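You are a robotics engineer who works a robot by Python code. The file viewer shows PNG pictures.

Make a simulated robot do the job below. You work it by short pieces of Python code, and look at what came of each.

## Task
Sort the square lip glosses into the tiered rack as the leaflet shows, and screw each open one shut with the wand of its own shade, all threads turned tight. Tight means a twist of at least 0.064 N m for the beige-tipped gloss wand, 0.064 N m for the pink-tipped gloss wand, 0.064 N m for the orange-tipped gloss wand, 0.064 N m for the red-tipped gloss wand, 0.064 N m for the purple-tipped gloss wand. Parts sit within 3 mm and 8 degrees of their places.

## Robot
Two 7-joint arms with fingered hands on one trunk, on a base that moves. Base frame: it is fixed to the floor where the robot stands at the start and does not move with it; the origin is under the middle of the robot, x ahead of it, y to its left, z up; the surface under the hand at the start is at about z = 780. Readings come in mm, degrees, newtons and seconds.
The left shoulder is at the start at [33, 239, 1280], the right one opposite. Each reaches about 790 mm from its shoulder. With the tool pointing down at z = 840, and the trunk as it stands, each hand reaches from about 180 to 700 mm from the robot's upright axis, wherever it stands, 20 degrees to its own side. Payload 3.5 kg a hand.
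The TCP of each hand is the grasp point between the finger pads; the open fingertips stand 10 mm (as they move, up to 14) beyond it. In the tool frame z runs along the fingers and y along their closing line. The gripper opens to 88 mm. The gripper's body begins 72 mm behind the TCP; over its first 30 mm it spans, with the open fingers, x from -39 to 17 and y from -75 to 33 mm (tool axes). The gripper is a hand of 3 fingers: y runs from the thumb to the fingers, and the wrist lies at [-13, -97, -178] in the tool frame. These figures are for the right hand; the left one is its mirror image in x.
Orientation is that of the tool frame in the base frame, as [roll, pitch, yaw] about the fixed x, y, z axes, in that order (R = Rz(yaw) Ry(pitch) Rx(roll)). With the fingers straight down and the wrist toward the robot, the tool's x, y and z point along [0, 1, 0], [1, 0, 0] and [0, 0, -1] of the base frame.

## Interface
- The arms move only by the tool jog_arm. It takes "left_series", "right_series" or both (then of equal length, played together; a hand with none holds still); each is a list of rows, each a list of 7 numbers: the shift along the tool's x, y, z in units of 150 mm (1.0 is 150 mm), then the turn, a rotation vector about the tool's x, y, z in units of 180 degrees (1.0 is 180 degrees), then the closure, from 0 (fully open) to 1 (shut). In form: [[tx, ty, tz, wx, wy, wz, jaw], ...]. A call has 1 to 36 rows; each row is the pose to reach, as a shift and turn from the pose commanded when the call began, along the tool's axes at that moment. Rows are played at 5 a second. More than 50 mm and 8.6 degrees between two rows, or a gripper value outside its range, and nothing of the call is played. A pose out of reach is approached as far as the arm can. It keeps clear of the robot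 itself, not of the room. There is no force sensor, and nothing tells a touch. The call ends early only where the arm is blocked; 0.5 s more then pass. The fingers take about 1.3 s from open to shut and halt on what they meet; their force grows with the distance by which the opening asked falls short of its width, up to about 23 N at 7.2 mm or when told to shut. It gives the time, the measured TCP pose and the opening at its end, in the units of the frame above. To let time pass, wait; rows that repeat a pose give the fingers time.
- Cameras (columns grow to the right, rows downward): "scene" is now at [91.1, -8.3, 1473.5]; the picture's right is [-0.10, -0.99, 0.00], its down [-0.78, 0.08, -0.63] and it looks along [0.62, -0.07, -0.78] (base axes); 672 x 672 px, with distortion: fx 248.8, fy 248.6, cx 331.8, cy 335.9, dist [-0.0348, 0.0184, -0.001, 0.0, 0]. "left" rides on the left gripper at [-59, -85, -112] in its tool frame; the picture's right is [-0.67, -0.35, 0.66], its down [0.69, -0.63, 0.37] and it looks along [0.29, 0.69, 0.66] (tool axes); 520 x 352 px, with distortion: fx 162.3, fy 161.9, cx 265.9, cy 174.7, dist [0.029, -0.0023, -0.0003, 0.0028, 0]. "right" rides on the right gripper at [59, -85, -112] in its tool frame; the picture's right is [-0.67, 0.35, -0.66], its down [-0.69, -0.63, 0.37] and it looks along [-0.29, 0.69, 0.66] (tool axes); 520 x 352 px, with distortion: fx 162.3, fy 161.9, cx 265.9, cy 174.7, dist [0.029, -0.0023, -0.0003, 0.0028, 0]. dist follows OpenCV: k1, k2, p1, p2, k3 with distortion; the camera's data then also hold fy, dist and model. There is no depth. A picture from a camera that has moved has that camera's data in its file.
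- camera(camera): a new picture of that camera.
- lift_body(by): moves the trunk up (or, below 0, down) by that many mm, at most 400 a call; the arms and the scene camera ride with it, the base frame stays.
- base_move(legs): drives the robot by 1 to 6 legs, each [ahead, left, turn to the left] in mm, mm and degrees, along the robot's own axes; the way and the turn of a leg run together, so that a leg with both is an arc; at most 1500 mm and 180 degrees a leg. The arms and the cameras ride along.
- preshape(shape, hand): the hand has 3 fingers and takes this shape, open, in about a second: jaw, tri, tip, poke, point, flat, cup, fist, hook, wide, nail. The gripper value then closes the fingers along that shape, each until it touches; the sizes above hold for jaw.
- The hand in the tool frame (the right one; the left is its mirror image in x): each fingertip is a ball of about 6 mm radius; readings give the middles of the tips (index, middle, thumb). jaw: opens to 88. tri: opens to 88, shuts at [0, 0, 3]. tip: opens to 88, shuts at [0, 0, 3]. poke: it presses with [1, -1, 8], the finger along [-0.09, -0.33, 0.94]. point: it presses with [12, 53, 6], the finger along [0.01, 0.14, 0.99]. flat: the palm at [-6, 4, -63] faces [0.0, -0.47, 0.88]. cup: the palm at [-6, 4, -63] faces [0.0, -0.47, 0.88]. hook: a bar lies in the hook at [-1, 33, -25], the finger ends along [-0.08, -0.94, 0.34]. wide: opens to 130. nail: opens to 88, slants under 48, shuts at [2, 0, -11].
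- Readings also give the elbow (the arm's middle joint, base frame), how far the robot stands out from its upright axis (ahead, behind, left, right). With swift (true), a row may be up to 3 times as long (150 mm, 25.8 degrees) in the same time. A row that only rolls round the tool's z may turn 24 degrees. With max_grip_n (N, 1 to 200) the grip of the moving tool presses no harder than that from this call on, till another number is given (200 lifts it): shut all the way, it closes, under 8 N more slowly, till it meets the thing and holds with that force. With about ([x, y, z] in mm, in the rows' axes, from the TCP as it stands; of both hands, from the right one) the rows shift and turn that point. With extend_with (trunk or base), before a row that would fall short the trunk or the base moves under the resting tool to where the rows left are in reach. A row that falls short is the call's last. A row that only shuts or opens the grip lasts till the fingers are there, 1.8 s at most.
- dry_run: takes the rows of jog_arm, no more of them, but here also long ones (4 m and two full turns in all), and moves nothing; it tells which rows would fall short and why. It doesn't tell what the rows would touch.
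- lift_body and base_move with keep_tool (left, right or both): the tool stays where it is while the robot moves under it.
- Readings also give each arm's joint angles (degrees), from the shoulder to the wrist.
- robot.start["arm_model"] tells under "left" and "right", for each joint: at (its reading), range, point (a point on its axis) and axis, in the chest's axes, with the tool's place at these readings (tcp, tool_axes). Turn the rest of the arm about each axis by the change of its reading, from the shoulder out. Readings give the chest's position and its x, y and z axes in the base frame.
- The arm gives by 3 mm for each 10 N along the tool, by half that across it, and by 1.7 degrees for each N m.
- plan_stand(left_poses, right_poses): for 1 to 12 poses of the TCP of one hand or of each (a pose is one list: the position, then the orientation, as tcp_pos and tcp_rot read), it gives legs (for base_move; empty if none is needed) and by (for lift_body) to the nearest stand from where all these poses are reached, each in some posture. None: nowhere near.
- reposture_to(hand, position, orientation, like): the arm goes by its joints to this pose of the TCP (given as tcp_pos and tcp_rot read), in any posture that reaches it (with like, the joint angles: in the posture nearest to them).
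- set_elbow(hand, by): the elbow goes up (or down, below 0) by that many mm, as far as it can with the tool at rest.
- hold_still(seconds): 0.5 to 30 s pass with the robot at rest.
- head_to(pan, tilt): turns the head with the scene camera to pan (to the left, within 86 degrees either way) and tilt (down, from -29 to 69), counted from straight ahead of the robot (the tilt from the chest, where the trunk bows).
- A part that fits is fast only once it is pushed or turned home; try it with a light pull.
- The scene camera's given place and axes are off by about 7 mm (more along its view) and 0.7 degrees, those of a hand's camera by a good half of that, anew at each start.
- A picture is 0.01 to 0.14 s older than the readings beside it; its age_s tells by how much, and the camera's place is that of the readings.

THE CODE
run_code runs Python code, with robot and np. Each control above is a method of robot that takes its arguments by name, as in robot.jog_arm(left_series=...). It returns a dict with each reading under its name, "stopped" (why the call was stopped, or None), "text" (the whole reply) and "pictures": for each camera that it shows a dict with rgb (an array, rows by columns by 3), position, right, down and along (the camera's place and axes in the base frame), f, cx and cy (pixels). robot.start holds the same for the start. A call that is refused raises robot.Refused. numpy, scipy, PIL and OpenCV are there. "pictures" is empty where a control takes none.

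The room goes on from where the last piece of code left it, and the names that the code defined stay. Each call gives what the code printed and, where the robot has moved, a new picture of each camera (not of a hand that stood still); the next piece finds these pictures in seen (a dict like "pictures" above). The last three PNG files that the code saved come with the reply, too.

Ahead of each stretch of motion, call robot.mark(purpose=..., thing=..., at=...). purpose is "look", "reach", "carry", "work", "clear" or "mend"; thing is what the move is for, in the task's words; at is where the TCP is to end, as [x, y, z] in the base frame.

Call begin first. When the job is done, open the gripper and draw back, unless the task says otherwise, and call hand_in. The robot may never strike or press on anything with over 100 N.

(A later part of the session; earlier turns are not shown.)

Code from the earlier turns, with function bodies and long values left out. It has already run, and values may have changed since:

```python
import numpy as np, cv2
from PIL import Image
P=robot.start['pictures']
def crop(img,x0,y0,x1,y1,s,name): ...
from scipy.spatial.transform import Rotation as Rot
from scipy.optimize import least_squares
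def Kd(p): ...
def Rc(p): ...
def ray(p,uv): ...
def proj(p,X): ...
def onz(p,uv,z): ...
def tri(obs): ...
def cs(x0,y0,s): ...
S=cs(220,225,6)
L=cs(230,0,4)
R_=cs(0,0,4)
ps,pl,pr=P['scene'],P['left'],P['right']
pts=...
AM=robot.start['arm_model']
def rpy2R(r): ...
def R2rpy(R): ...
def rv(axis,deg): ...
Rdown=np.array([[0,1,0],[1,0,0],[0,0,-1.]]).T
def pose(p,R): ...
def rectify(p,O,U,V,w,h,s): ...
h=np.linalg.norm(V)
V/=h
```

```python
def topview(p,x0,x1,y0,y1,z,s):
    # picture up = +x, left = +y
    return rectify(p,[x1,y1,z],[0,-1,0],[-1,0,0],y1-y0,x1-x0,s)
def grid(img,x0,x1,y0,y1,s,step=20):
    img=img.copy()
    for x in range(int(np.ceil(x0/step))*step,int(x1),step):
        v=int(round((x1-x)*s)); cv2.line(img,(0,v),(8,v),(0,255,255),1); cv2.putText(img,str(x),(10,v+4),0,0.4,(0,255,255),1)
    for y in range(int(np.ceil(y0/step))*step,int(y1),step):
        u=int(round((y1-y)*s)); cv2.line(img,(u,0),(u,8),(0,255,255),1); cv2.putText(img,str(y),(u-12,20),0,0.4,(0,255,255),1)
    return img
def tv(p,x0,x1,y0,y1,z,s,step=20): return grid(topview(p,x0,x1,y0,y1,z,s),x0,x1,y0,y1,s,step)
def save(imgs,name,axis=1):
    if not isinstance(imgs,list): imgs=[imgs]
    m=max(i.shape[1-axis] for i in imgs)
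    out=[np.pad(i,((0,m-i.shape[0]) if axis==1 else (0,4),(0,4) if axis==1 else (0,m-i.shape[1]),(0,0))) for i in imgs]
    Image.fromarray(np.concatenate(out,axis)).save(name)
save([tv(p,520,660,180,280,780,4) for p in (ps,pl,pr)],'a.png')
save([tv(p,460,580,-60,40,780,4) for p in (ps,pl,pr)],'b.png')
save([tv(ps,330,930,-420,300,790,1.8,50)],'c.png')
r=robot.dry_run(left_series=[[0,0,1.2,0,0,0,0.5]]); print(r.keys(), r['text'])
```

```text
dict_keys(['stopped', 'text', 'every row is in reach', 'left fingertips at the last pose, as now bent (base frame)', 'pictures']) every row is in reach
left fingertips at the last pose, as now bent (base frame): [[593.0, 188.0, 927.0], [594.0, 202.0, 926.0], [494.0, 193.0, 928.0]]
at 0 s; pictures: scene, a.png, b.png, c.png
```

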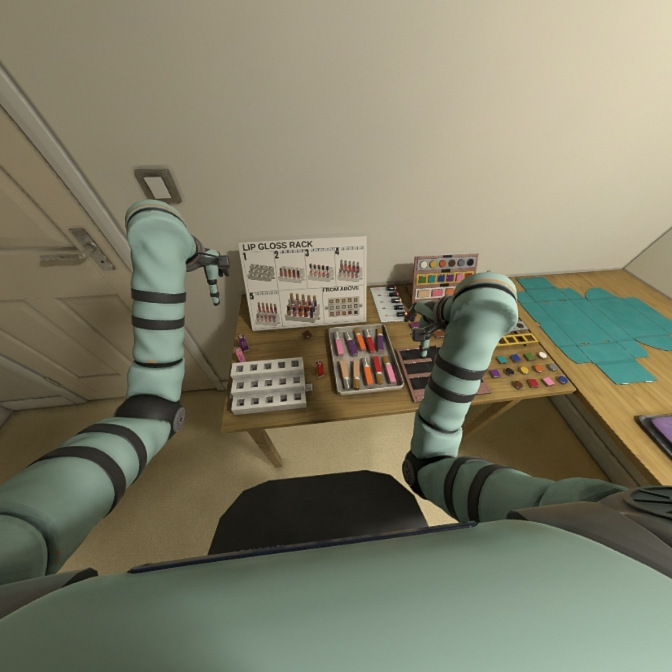

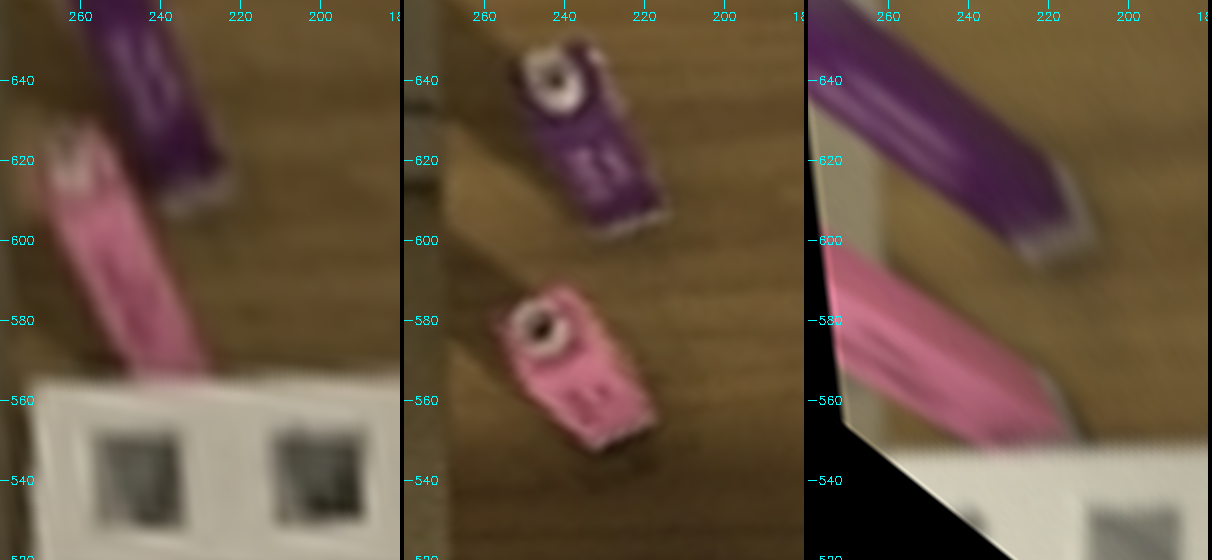

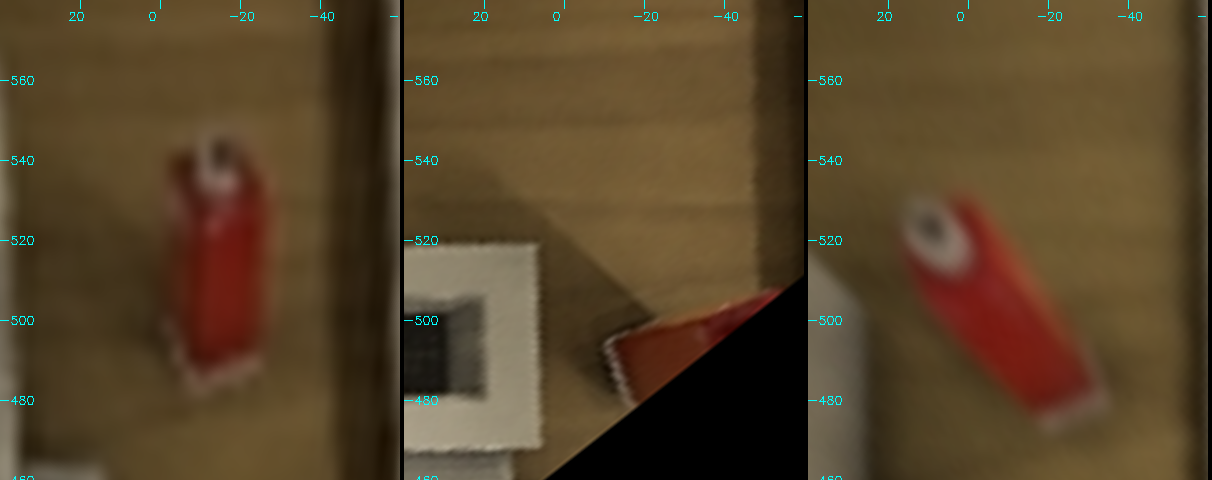

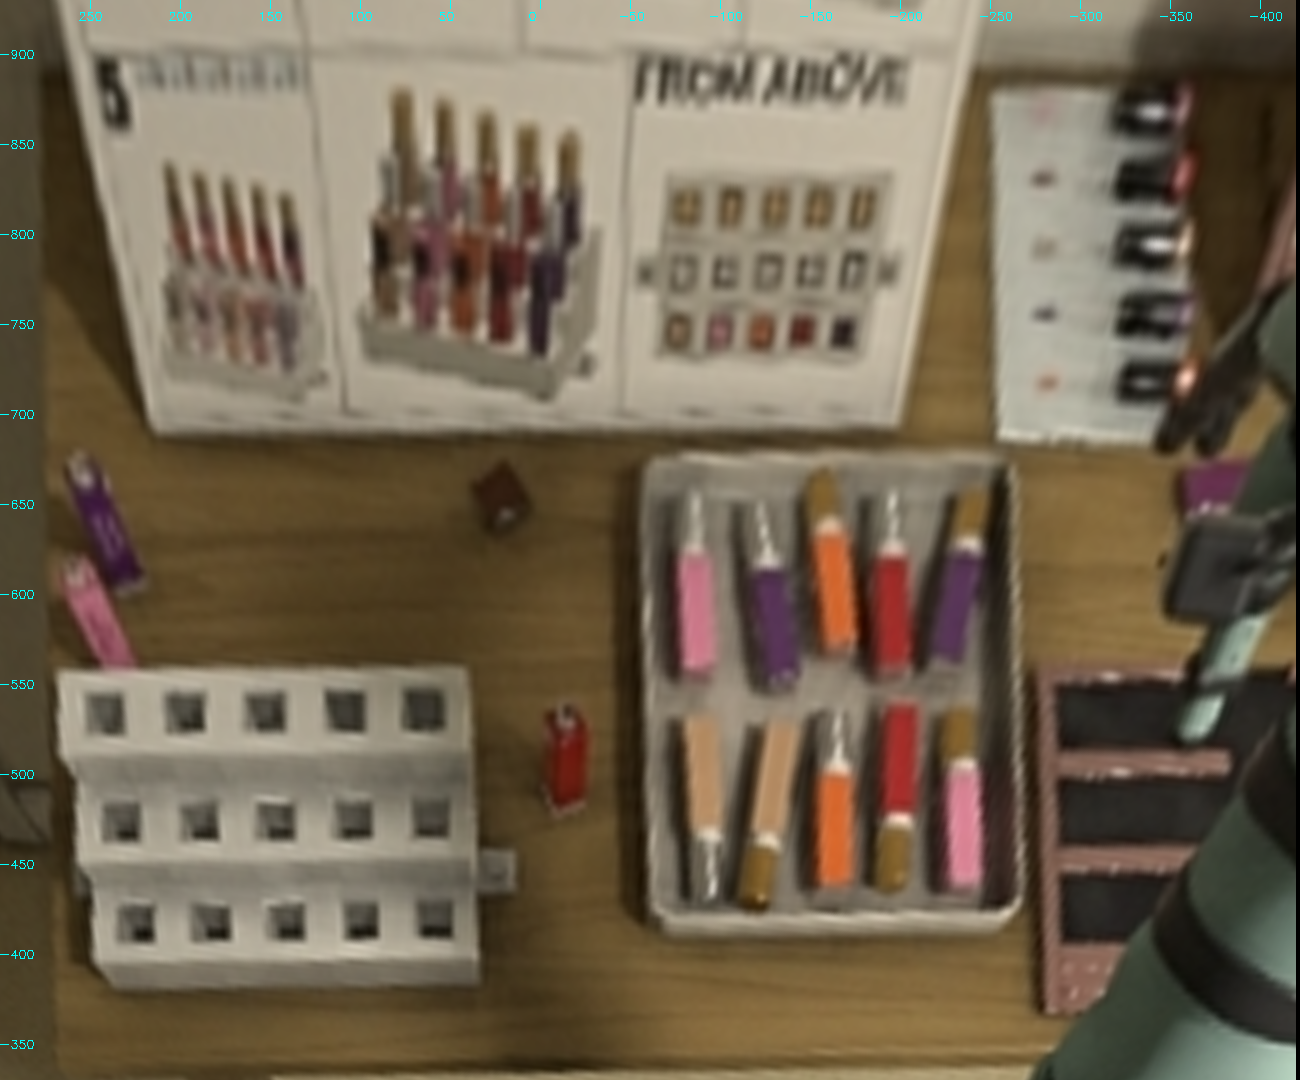

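```python
from scipy.spatial.transform import Slerp
from scipy.interpolate import PchipInterpolator
st=dict(robot.start)   # last readings
LOG=[]                 # pictures with poses
def cur(h): return np.array(st[h+'_tcp_pos'],float),rpy2R(st[h+'_tcp_rot'])
def upd(r):
    for k,v in r.items():
        if k not in('pictures','text'): st[k]=v
    return r
def snap(tag,cams=('scene','left','right')):
    out={}
    for c in cams:
        r=robot.camera(camera=c); p=dict(r['pictures'][c]); p['cam']=c; p['tag']=tag
        p['st']={k:v for k,v in st.items() if k!='arm_model'}; LOG.append(p); out[c]=p
    return out
for c in P:
    P[c]=dict(P[c]); P[c]['cam']=c; P[c]['tag']='start'; P[c]['st']={k:v for k,v in st.items() if k not in('arm_model','pictures')}; LOG.append(P[c])
ps,pl,pr=P['scene'],P['left'],P['right']
def FK(h,q,full=False):
    m=AM[h]; R=np.eye(3); t=np.zeros(3); pts=[];axs=[]
    for i in range(7):
        p=np.array(m['point'][i]);a=np.array(m['axis'][i]);a=a/np.linalg.norm(a)
        pts.append(R@p+t);axs.append(R@a)
        Ri=Rot.from_rotvec(a*np.radians(q[i]-m['at'][i])).as_matrix()
        t=R@(p-Ri@p)+t; R=R@Ri
    T=np.array(m['tool_axes']).T;u,s_,vt=np.linalg.svd(T);T=u@vt
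    out=(R@np.array(m['tcp'])+t,R@T)
    return out+(np.array(pts),np.array(axs)) if full else out
def chest(s=None):
    s=s or st
    M=np.array(s['chest axes']).T;u,_,vt=np.linalg.svd(M); return np.array(s['chest position'],float),u@vt
def IK(h,p,R,q0,ch=None,it=60,margin=3):
    cp,cR=ch or chest(); pc=cR.T@(np.array(p)-cp); Rc_=cR.T@R
    lo,hi=np.array(AM[h]['range']).T; q=np.array(q0,float)
    for _ in range(it):
        t,Rt,pts,axs=FK(h,q,True)
        e=np.r_[pc-t,200*Rot.from_matrix(Rc_@Rt.T).as_rotvec()]
        if np.linalg.norm(e)<0.2: break
        J=np.r_[np.cross(axs,t-pts).T,200*axs.T]
        w=np.ones(7)
        for _2 in range(3):
            Jw=J*w; dq=np.degrees(w*(Jw.T@np.linalg.solve(Jw@Jw.T+100*np.eye(6),e)))
            bad=((q+dq>hi-margin)&(dq>0))|((q+dq<lo+margin)&(dq<0))
            if not bad.any(): break
            w[bad]=0.02
        dq*=min(1,15/np.abs(dq).max()); q=np.clip(q+dq,lo+margin,hi-margin)
    return q,np.linalg.norm(e),cR@pts[3]+cp
def yawR(d): return rv([0,0,1],d)@Rdown
def jawv(w): return float(np.clip(1-w/88.,0,1))
def path(start,wps,step=32.,ang=6.5,blend=25.,ease=True,n=None):
    """start=(p,R,jaw); wps=[(p,R,jaw)...]; rounded corners, eased ends -> list of (p,R,jaw)"""
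    W=[start]+list(wps)
    seg=[max(np.linalg.norm(np.array(b[0])-a[0])/step,np.degrees(Rot.from_matrix(b[1]@a[1].T).magnitude())/ang,1e-3) for a,b in zip(W,W[1:])]
    T=np.r_[0,np.cumsum(seg)]; Ps=np.array([w[0] for w in W],float); sl=Slerp(T,Rot.from_matrix([w[1] for w in W])); J=np.array([w[2] for w in W])
    lin=lambda t:np.array([np.interp(t,T,Ps[:,i]) for i in range(3)])
    def at(t):
        p=lin(t);R=sl(t)
        for i in range(1,len(W)-1):
            b=min(blend/step,seg[i-1]/2,seg[i]/2)
            if b>0 and abs(t-T[i])<b:
                u=(t-T[i]+b)/(2*b); p=(1-u)**2*lin(T[i]-b)+2*u*(1-u)*Ps[i]+u*u*lin(T[i]+b)
        return p,R.as_matrix(),float(np.interp(t,T,J))
    N=n or max(1,int(np.ceil(T[-1]*(1.25 if ease else 1)+(0.6 if ease else 0))))
    u=np.arange(1,N+1)/N
    if ease:
        a=0.2; u=np.where(u<a,u*u/(2*a),np.where(u>1-a,(1-a)-(1-u)**2/(2*a),u-a/2))/(1-a)
    return [at(min(x*T[-1],T[-1])) for x in u]
JAW={'left':0.,'right':0.}
def torows(base,pts):
    p0,R0=base[:2]
    return [[float(x) for x in list(R0.T@(np.array(p)-p0)/150)+list(Rot.from_matrix(R0.T@R).as_rotvec()/np.pi)+[j]] for p,R,j in pts]
def here(h): return cur(h)+(JAW[h],)
def show(r=None,hs=('left','right')):
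    for h in hs: print(h,st[h+'_tcp_pos'],st[h+'_tcp_rot'],'w',st[h+'_grip_width'],'q',st[h+'_joint angles'],'el',st[h+'_elbow'])
    print('t',st['t'],'chest',st['chest position'],'base',st['robot x, y, heading'],'stopped',st.get('stopped'))
def play(left=None,right=None,dry=False,base=None,**kw):
    D={h:v for h,v in(('left',left),('right',right)) if v is not None}
    N=max(len(v) for v in D.values())
    D={h:list(v)+[v[-1]]*(N-len(v)) for h,v in D.items()}
    B={h:(base or {}).get(h,cur(h)) for h in D}
    if dry:
        idx=np.unique(np.round(np.linspace(0,N-1,min(N,36))).astype(int))
        r=robot.dry_run(**{h+'_series':torows(B[h],[D[h][i] for i in idx]) for h in D}); print('dry',N,r['text'].split('\n')[0] if r.get('every row is in reach') else r['text']); return r
    k=int(np.ceil(N/36)); m=int(np.ceil(N/k))
    for i in range(0,N,m):
        r=upd(robot.jog_arm(**{h+'_series':torows(B[h],D[h][i:i+m]) for h in D},**kw))
        for h in D: B[h]=D[h][min(i+m,N)-1]; JAW[h]=B[h][2]
        if r['stopped']: print('STOPPED',r['stopped']); break
    return r
for dz in(0,-50,-100,-150):
    cp,cR=chest(); ch=(cp+[0,0,dz],cR)
    for h,p,y in(('left',[556,225,840],25),('left',[608,223,840],18),('left',[402,53,845],0),('right',[495,-15,840],17),('right',[402,92,845],0)):
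        q,e,el=IK(h,p,yawR(y),st[h+'_joint angles'],ch); print(dz,h,p,q.round(),round(e,1),el.round())
```

```text
0 left [556, 225, 840] [ 29.  13. -17.  73.  17. -81.  73.] 0.1 [ 190.  286. 1026.]
0 left [608, 223, 840] [ 39.  14. -18.  55.  19. -68.  61.] 0.1 [ 237.  277. 1060.]
0 left [402, 53, 845] [ 12.   8. -39. 101.  14. -91.  71.] 0.0 [ 97. 260. 983.]
0 right [495, -15, 840] [ 28.   4. -33.  78.  23. -73.  46.] 0.1 [ 180. -233. 1016.]
0 right [402, 92, 845] [ 24. -11. -47.  78.   6. -92.  85.] 0.0 [ 140. -155. 1009.]
-50 left [556, 225, 840] [ 29.  14. -14.  81.  22. -92.  73.] 0.0 [193. 287. 978.]
-50 left [608, 223, 840] [ 39.  15. -15.  65.  24. -79.  62.] 0.1 [ 236.  285. 1011.]
-50 left [402, 53, 845] [  14.    7.  -37.  109.   21. -103.   73.] 0.0 [106. 253. 935.]
-50 right [495, -15, 840] [ 29.   4. -31.  86.  28. -85.  49.] 0.1 [ 185. -233.  969.]
-50 right [402, 92, 845] [  25.  -11.  -45.   86.   11. -103.   85.] 0.0 [ 144. -151.  963.]
-100 left [556, 225, 840] [  31.   13.  -11.   88.   27. -103.   74.] 0.0 [203. 284. 934.]
-100 left [608, 223, 840] [ 40.  15. -12.  73.  29. -90.  64.] 0.0 [241. 286. 966.]
-100 left [402, 53, 845] [  16.    4.  -34.  115.   28. -116.   75.] 0.2 [121. 241. 889.]
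-100 right [495, -15, 840] [ 32.   3. -28.  92.  34. -96.  51.] 0.0 [ 195. -227.  925.]
-100 right [402, 92, 845] [  27.  -14.  -43.   92.   16. -114.   85.] 0.1 [ 151. -140.  919.]
-150 left [556, 225, 840] [  35.   12.   -8.   92.   32. -114.   75.] 0.0 [217. 278. 894.]
-150 left [608, 223, 840] [  43.   15.   -9.   78.   33. -100.   65.] 0.0 [251. 285. 926.]
-150 left [402, 53, 845] [  20.    0.  -30.  120.   35. -131.   79.] 0.1 [138. 219. 846.]
-150 right [495, -15, 840] [  35.    1.  -24.   97.   39. -107.   54.] 0.0 [ 208. -216.  885.]
-150 right [402, 92, 845] [  29.  -17.  -39.   96.   21. -125.   86.] 0.0 [ 158. -122.  881.]
at 0 s; pictures: none, as the robot has not moved
```

```python
Lp=path(here('left'),[([554,225,915],yawR(25),jawv(46))])
Rp=path(here('right'),[([470,-60,985],yawR(12),jawv(60)),([492,-15,915],yawR(17),jawv(46))])
Lp=path(here('left'),[([554,225,915],yawR(25),jawv(46))],n=len(Rp))
r=play(Lp,Rp,dry=True)
if r.get('every row is in reach'):
    robot.mark(purpose='reach',thing='open pink gloss (left hand) and open red gloss (right hand)',at=[554,225,915])
    r=play(Lp,Rp); print(r['text']); A=snap('over1')
```

```text
dry 12 every row is in reach
left fingertips at the last pose, as now bent (base frame): [[600.0, 241.0, 914.0], [595.0, 255.0, 913.0], [508.0, 204.0, 915.0]]
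right fingertips at the last pose, as now bent (base frame): [[536.0, 3.0, 914.0], [541.0, -10.0, 913.0], [443.0, -31.0, 916.0]]
at 0 s; pictures: scene
```

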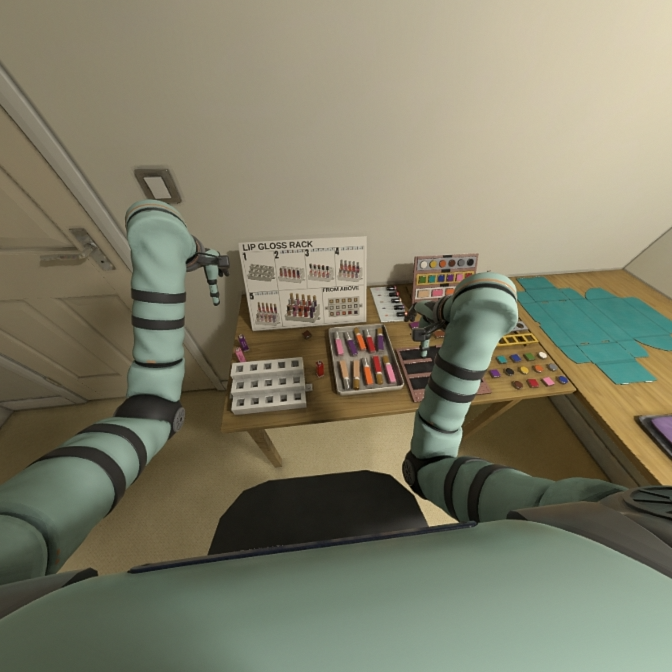

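```python
def ok(r): return 'every row is in reach' in r['text']
robot.mark(purpose='reach',thing='open pink gloss (left hand) and open red gloss (right hand)',at=[554,225,915])
r=play(Lp,Rp); print(r['text']); print(r['pictures'].keys()); A=snap('over1')
```

```text
t: 3.6
left_tcp_pos: [553.2, 226.1, 916.5]
left_tcp_rot: [-179.9, 0.0, 114.7]
left_grip_width: 45.4
left_shape: jaw
left_fingertips: [[-4.7, 28.9, 3.6], [8.9, 29.5, 4.5], [0.4, -29.9, 2.5]]
left_joint angles: [29.7, 14.8, -14.2, 86.7, 26.3, -99.0, 75.2]
left_elbow: [192.5, 296.3, 1029.2]
right_tcp_pos: [491.1, -15.3, 916.4]
right_tcp_rot: [-179.7, 0.1, 107.3]
right_grip_width: 45.8
right_shape: jaw
right_fingertips: [[4.9, 28.8, 3.4], [-8.4, 29.0, 2.6], [0.3, -29.6, 2.0]]
right_joint angles: [34.8, 12.1, -38.7, 91.6, 38.0, -90.6, 60.1]
right_elbow: [209.9, -264.2, 1035.5]
left joints allow a turn about the tool's z of: [130.0, -90.0]
right joints allow a turn about the tool's z of: [50.0, -120.0]
trunk travel left (down, up): [-350.0, 105.0]
robot x, y, heading: [-2.4, 0.2, -0.1]
stands out: [603.0, 230.0, 361.0, 334.0]
chest position: [-17.9, -0.2, 1275.9]
chest axes: [[0.9995, 0.0, -0.0328], [0.0, 1.0, -0.0003], [0.0328, 0.0003, 0.9995]]
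head pan, tilt: [-5.9, 49.4]
dict_keys([])
at 4 s; pictures: scene, right, left
```

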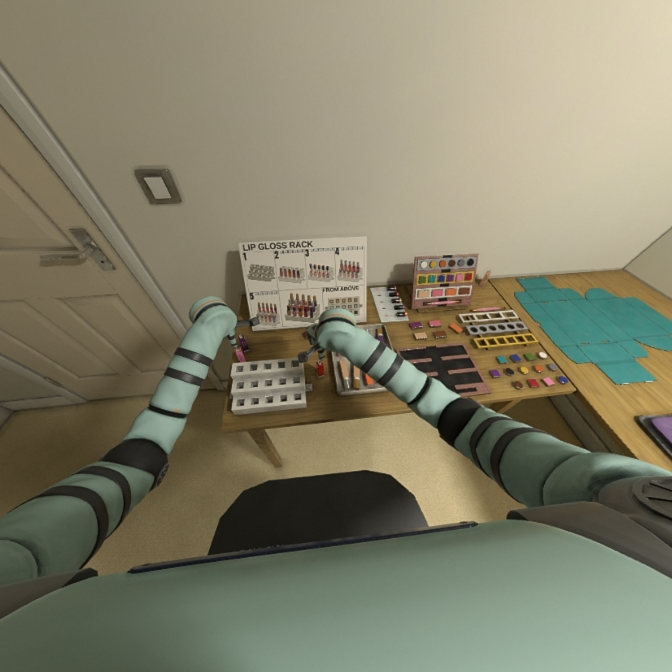

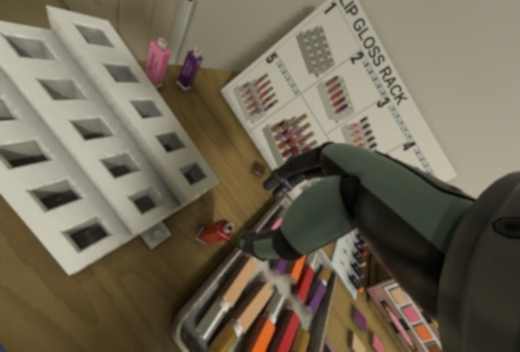

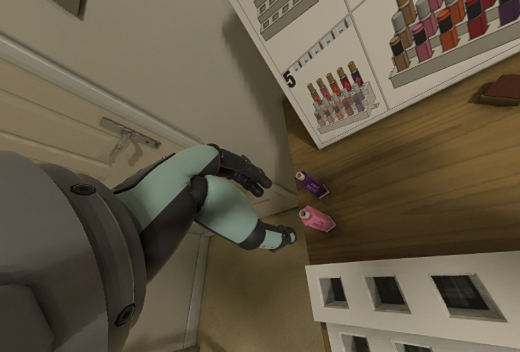

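```python
def zoom(p,x0,y0,x1,y1,s,g=1.0,ticks=10):
    img=p['rgb'] if isinstance(p,dict) else p
    im=cv2.resize(img[y0:y1,x0:x1],None,fx=s,fy=s,interpolation=cv2.INTER_CUBIC)
    if g!=1: im=(255*(im/255.)**g).astype(np.uint8)
    if ticks:
        for x in range(-(-x0//ticks)*ticks,x1,ticks):
            u=int((x-x0+.5)*s); cv2.line(im,(u,0),(u,6),(0,255,255),1); cv2.putText(im,str(x),(u-12,18),0,0.36,(0,255,255),1)
        for y in range(-(-y0//ticks)*ticks,y1,ticks):
            v=int((y-y0+.5)*s); cv2.line(im,(0,v),(6,v),(0,255,255),1); cv2.putText(im,str(y),(8,v+4),0,0.36,(0,255,255),1)
    return im
save(zoom(A['scene'],370,245,540,365,8),'a.png')
save(zoom(A['right'],0,0,260,290,5,ticks=20),'b.png')
save(zoom(A['left'],240,130,520,352,5,0.8,ticks=20),'c.png')
```

```text
at 4 s; pictures: a.png, b.png, c.png
```

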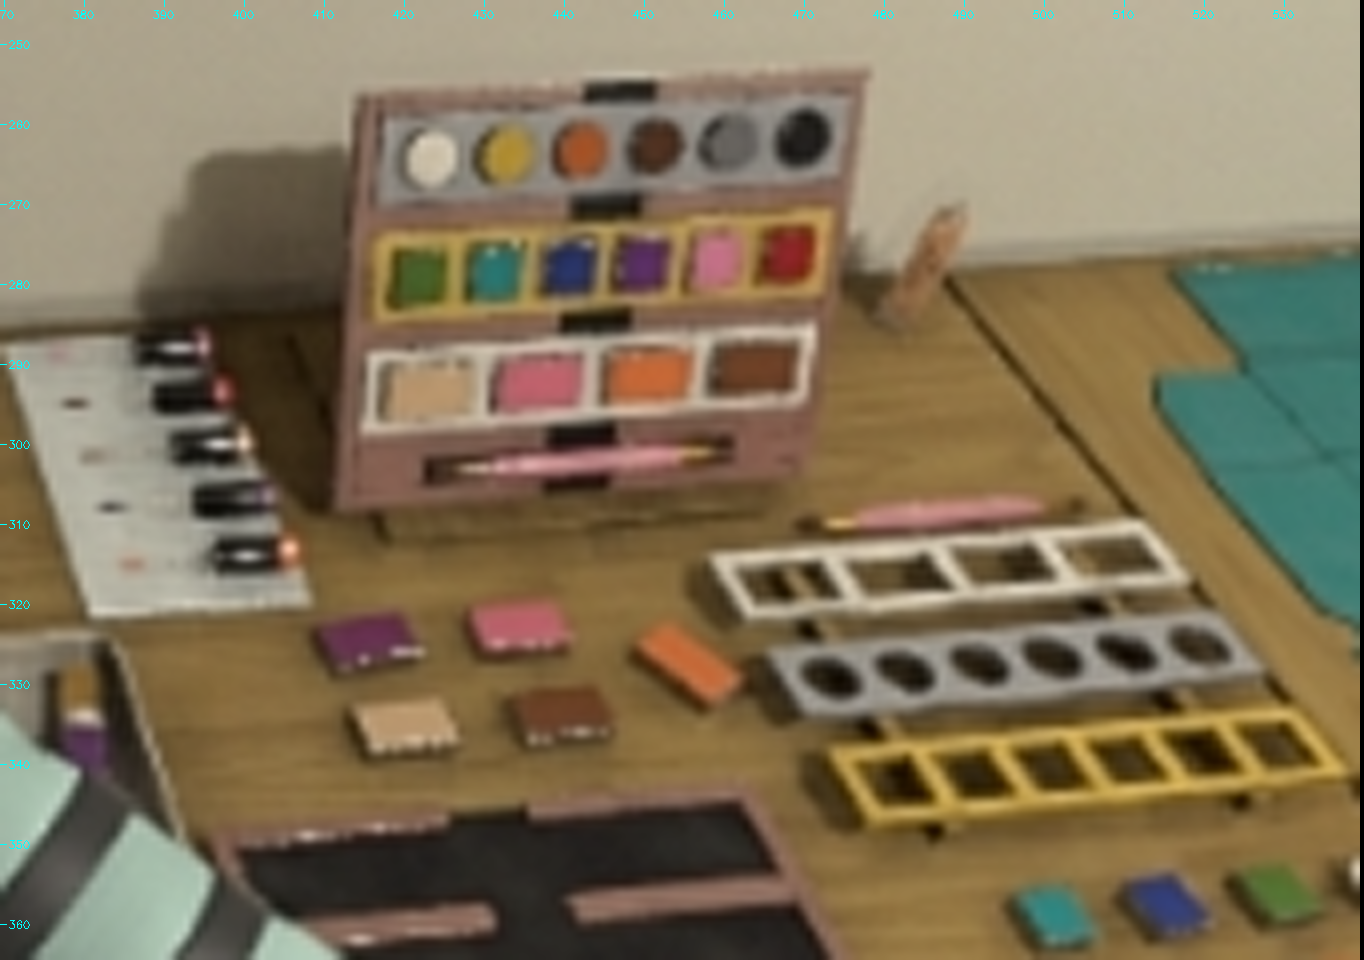

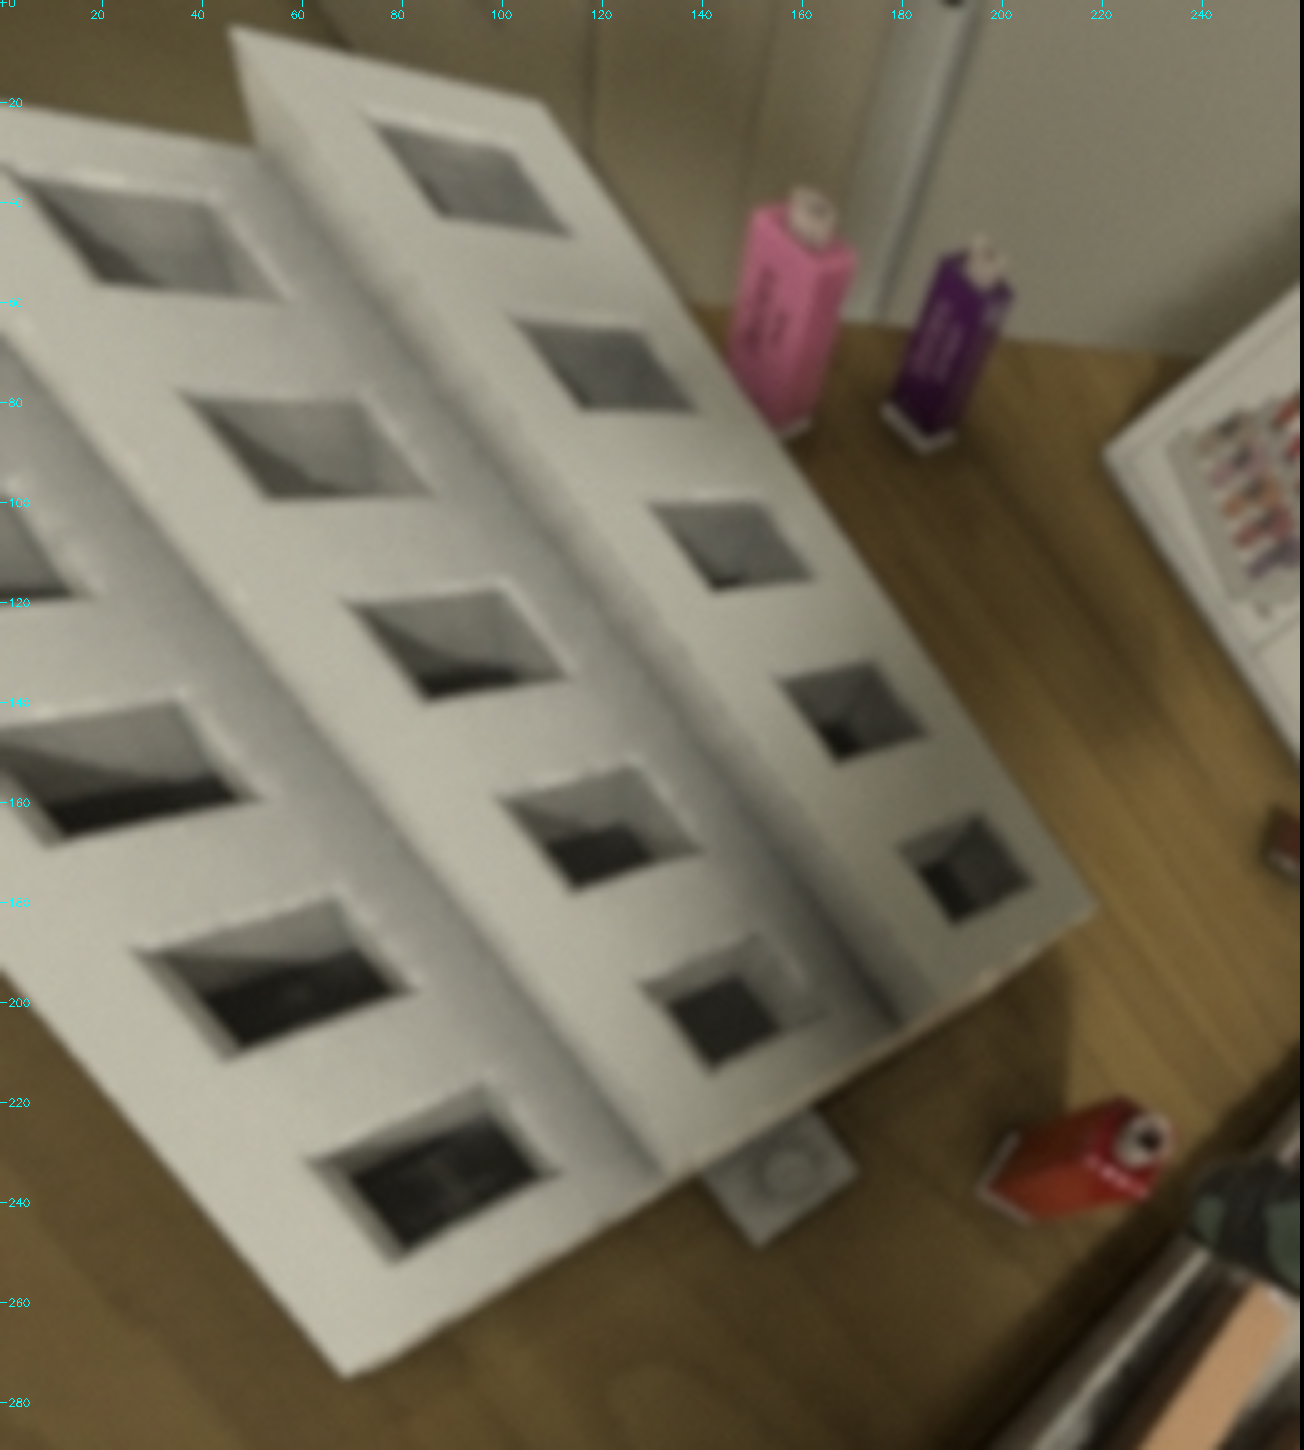

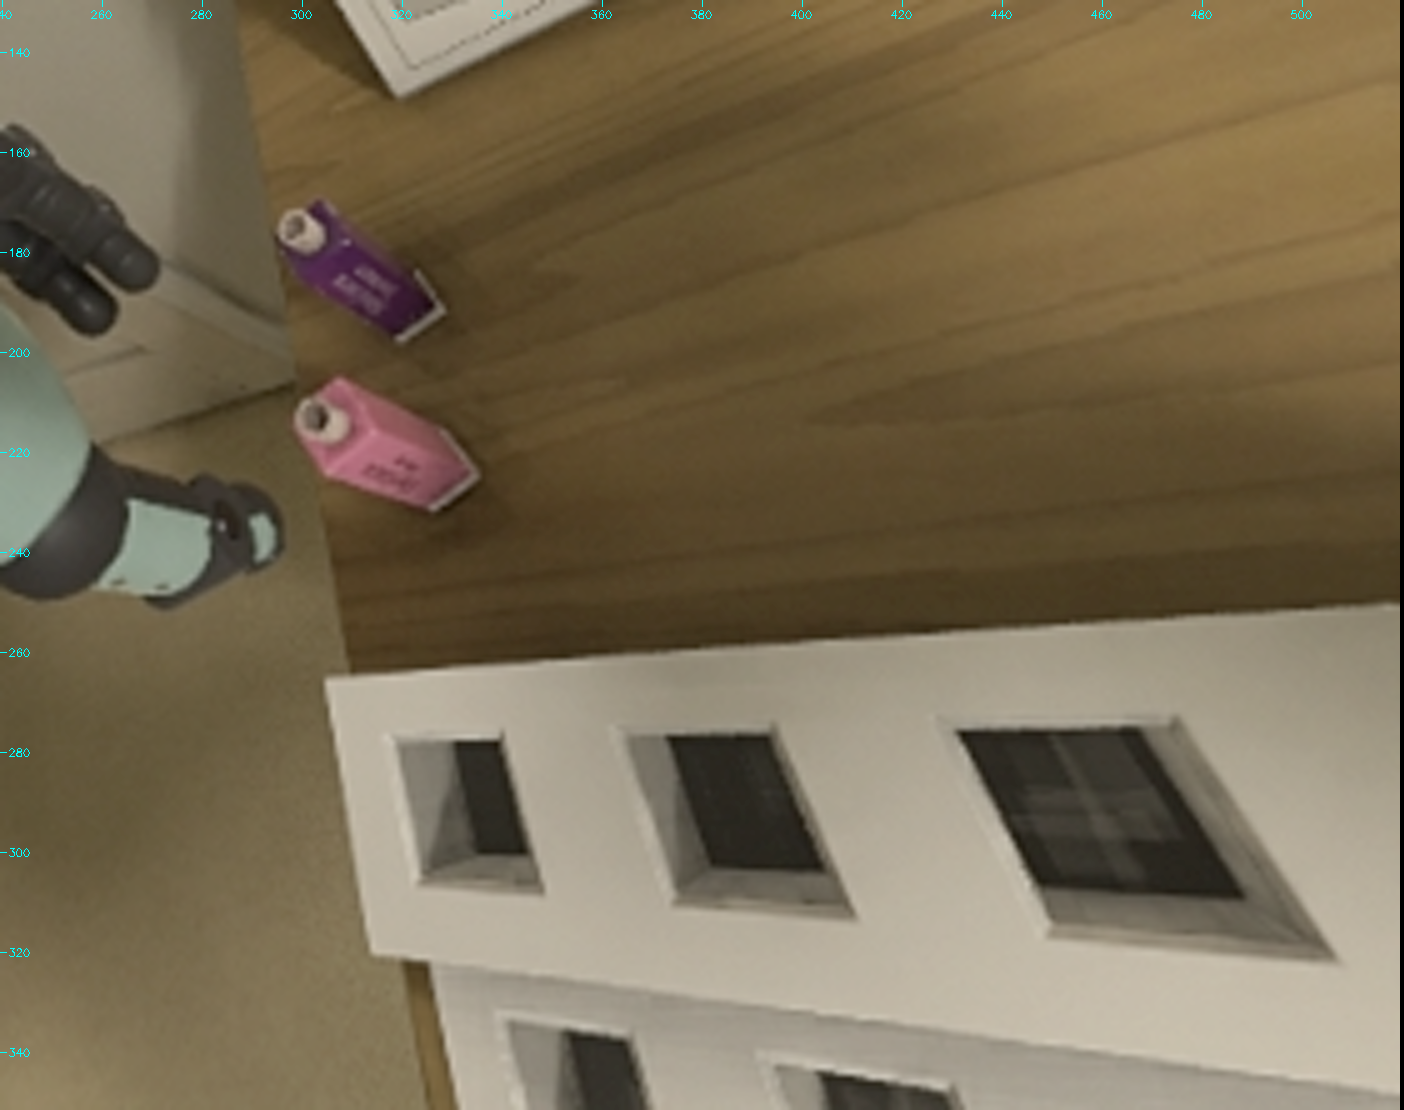

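```python
import copy
CAL={c:np.zeros(6) for c in('scene','left','right')}   # mm in camera axes, deg
def cc(p,cal=None,extra=None):
    d=(CAL[p['cam']] if cal is None else cal)+(0 if extra is None else extra)
    R=Rc(p); q=dict(p); q['position']=p['position']+R@d[:3]
    R=R@Rot.from_rotvec(np.radians(d[3:])).as_matrix(); q['right'],q['down'],q['along']=R.T
    return q
# rack: x,y of middle hole, yaw, pitch x, pitch y, z front, step, half hole, half width, half depth(front), half depth (back)
RK=np.array([443,131,0,42,40,815,22,10.5,100,63,63.])
def rk(K,a,b,z): 
    c,s=np.cos(np.radians(K[2])),np.sin(np.radians(K[2])); return np.array([K[0]+c*a-s*b,K[1]+s*a+c*b,z])
def hole(K,row,col,sx=0,sy=0): return rk(K,(row-1)*K[3]+sx*K[7],(2-col)*K[4]+sy*K[7],K[5]+row*K[6])
def corner(K,row,sx,sy):
    a={(0,-1):-K[9],(2,1):K[10]}.get((row,sx),(row-1+sx/2)*K[3]); return rk(K,a,sy*K[8],K[5]+row*K[6])
R1=cs(0,0,5);L1=cs(240,130,5); r1,l1,s1=A['right'],A['left'],A['scene']
H=lambda *a:(lambda K:hole(K,*a)); C=lambda *a:(lambda K:corner(K,*a))
OB=[(r1,C(2,-1,1),R1(230,27)),(r1,C(2,1,1),R1(541,102)),(r1,C(2,1,-1),R1(1098,908)),(r1,C(0,-1,-1),R1(343,1379)),
(r1,H(2,0),R1(467,177)),(r1,H(2,1),R1(607,367)),(r1,H(2,2),R1(734,545)),(r1,H(2,3),R1(855,710)),(r1,H(2,4),R1(967,868)),
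(r1,H(1,4),R1(735,1000)),(r1,H(1,3),R1(603,825)),(r1,H(1,2),R1(463,643)),(r1,H(1,1),R1(312,447)),(r1,H(0,4),R1(438,1168)),(r1,H(0,3),R1(281,975)),
(r1,H(0,4,-1,1),R1(303,1161)),(r1,H(0,4,-1,-1),R1(395,1265)),(r1,H(0,4,1,-1),R1(563,1173)),
(l1,C(2,1,1),L1(325,679)),(l1,C(2,-1,1),L1(372,953)),(l1,H(2,0),L1(464,812)),(l1,H(2,1),L1(726,819)),(l1,H(2,2),L1(1125,833)),(l1,H(2,2,-1,-1),L1(1341,963)),(l1,H(2,2,1,1),L1(938,718)),
(ps,C(2,1,-1),S(495,793)),(pl,C(2,1,-1),L(953,785)),(pr,C(2,1,-1),R_(432,381)),(ps,C(2,1,1),S(75,830)),(pl,C(2,1,1),L(491,1081)),(pl,C(2,-1,-1),L(1122,878)),(pl,C(2,-1,1),L(567,1187)),(pl,C(1,-1,1),L(677,1312))]
for k,(row,col) in {'hole b5':(2,4),'hole b4':(2,3),'hole b3':(2,2),'hole b1':(2,0),'hole m4':(1,3),'hole m1':(1,0),'hole m5':(1,4),'hole f5':(0,4),'hole f1':(0,0)}.items():
    for p,uv in pts[k]: OB.append(({'scene':ps,'left':pl,'right':pr}['scene' if p['f']>200 else ('left' if p['position'][1]>0 else 'right')],H(row,col),uv))
FP={'red':[(ps,S(598,826)),(pr,R_(499,500)),(r1,R1(1148,1139))],
'purple':[(ps,S(124,667)),(pl,L(368,878)),(l1,L1(296,228))],
'pink':[(ps,S(106,745)),(pl,L(425,964)),(l1,L1(318,416))],
'leafBL':[(ps,S(197,636)),(pl,L(358,792)),(pr,R_(452,137)),(l1,L1(398,98)),(r1,R1(1103,455))],
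'leafBR':[(ps,S(878,581)),(pl,L(973,266)),(pr,R_(955,620))],
'leafTR':[(ps,S(880,68)),(pr,R_(1248,335))],'leafTL':[(ps,S(112,108)),(pl,L(32,505))]}
def tipw(p,h,i):
    s=p['st']; return np.array(s[h+'_tcp_pos'])+rpy2R(s[h+'_tcp_rot'])@np.array(s[h+'_fingertips'][i])
TP=[(l1,tipw(l1,'left',0),L1(133,263)),(l1,tipw(l1,'left',1),L1(92,311))]
SIG={'scene':np.r_[5,5,7,.6,.6,.6],'left':np.r_[3,3,4,.35,.35,.35],'right':np.r_[3,3,4,.35,.35,.35]}
names=list(FP); X0=np.r_[np.zeros(18),RK,np.concatenate([tri(FP[n])[0] for n in names])]
def res(x):
    cal=dict(zip(('scene','left','right'),x[:18].reshape(3,6))); K=x[18:29]; F=x[29:].reshape(-1,3); cache={}
    def g(p):
        if id(p) not in cache: cache[id(p)]=cc(p,cal[p['cam']])
        return cache[id(p)]
    e=[(proj(g(p),f(K))[0]-uv)/.5 for p,f,uv in OB]
    e+=[(proj(g(p),X)[0]-uv)/.5 for n,X in zip(names,F) for p,uv in FP[n]]
    e+=[(proj(g(p),X)[0]-uv)/1. for p,X,uv in TP]
    e+=[cal[c]/SIG[c] for c in cal]
    return np.concatenate(e)
sol=least_squares(res,X0,loss='soft_l1'); x=sol.x
print(x[:18].reshape(3,6)); print(x[18:29]); print(dict(zip(names,x[29:].reshape(-1,3).round(1))))
print(np.sqrt(np.mean(sol.fun**2)), np.sqrt(np.diag(np.linalg.inv(sol.jac.T@sol.jac)))[:29]); print(sol.fun[-22:-18])
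for c,v in zip(('scene','left','right'),x[:18].reshape(3,6)): CAL[c]=v.copy()
RK=x[18:29].copy()
```

```text
[[ 2.61  4.14 -3.87  0.32  0.29 -0.75]
 [-0.04 -1.34 -2.2   0.09 -0.16  0.11]
 [ 2.01 -1.65  7.87  0.52 -0.63  0.36]]
[443.18 128.59   1.17  41.71  39.73 816.21  21.91  10.68 101.2   62.34  62.88]
{'red': array([489. , -21.1, 855. ]), 'purple': array([610.7, 224.3, 854.1]), 'pink': array([558.5, 226.5, 854.5]), 'leafBL': array([691.7, 210.7, 783.2]), 'leafBR': array([ 697.9, -208. ,  788.6]), 'leafTR': array([ 852.3, -206.2, 1043.5]), 'leafTL': array([ 821.2,  206.7, 1055.1])}
0.8952345465802976 [3.82 4.49 3.35 0.34 0.28 0.25 0.9  0.96 2.41 0.19 0.15 0.19 1.25 1.47 2.1  0.28 0.22 0.12 1.24 1.46 0.2  0.25 0.17 2.16 0.42 0.14 0.44 0.45 0.41]
[-0.04 -0.11  0.25 -1.51]
at 4 s; pictures: none, as the robot has not moved
```

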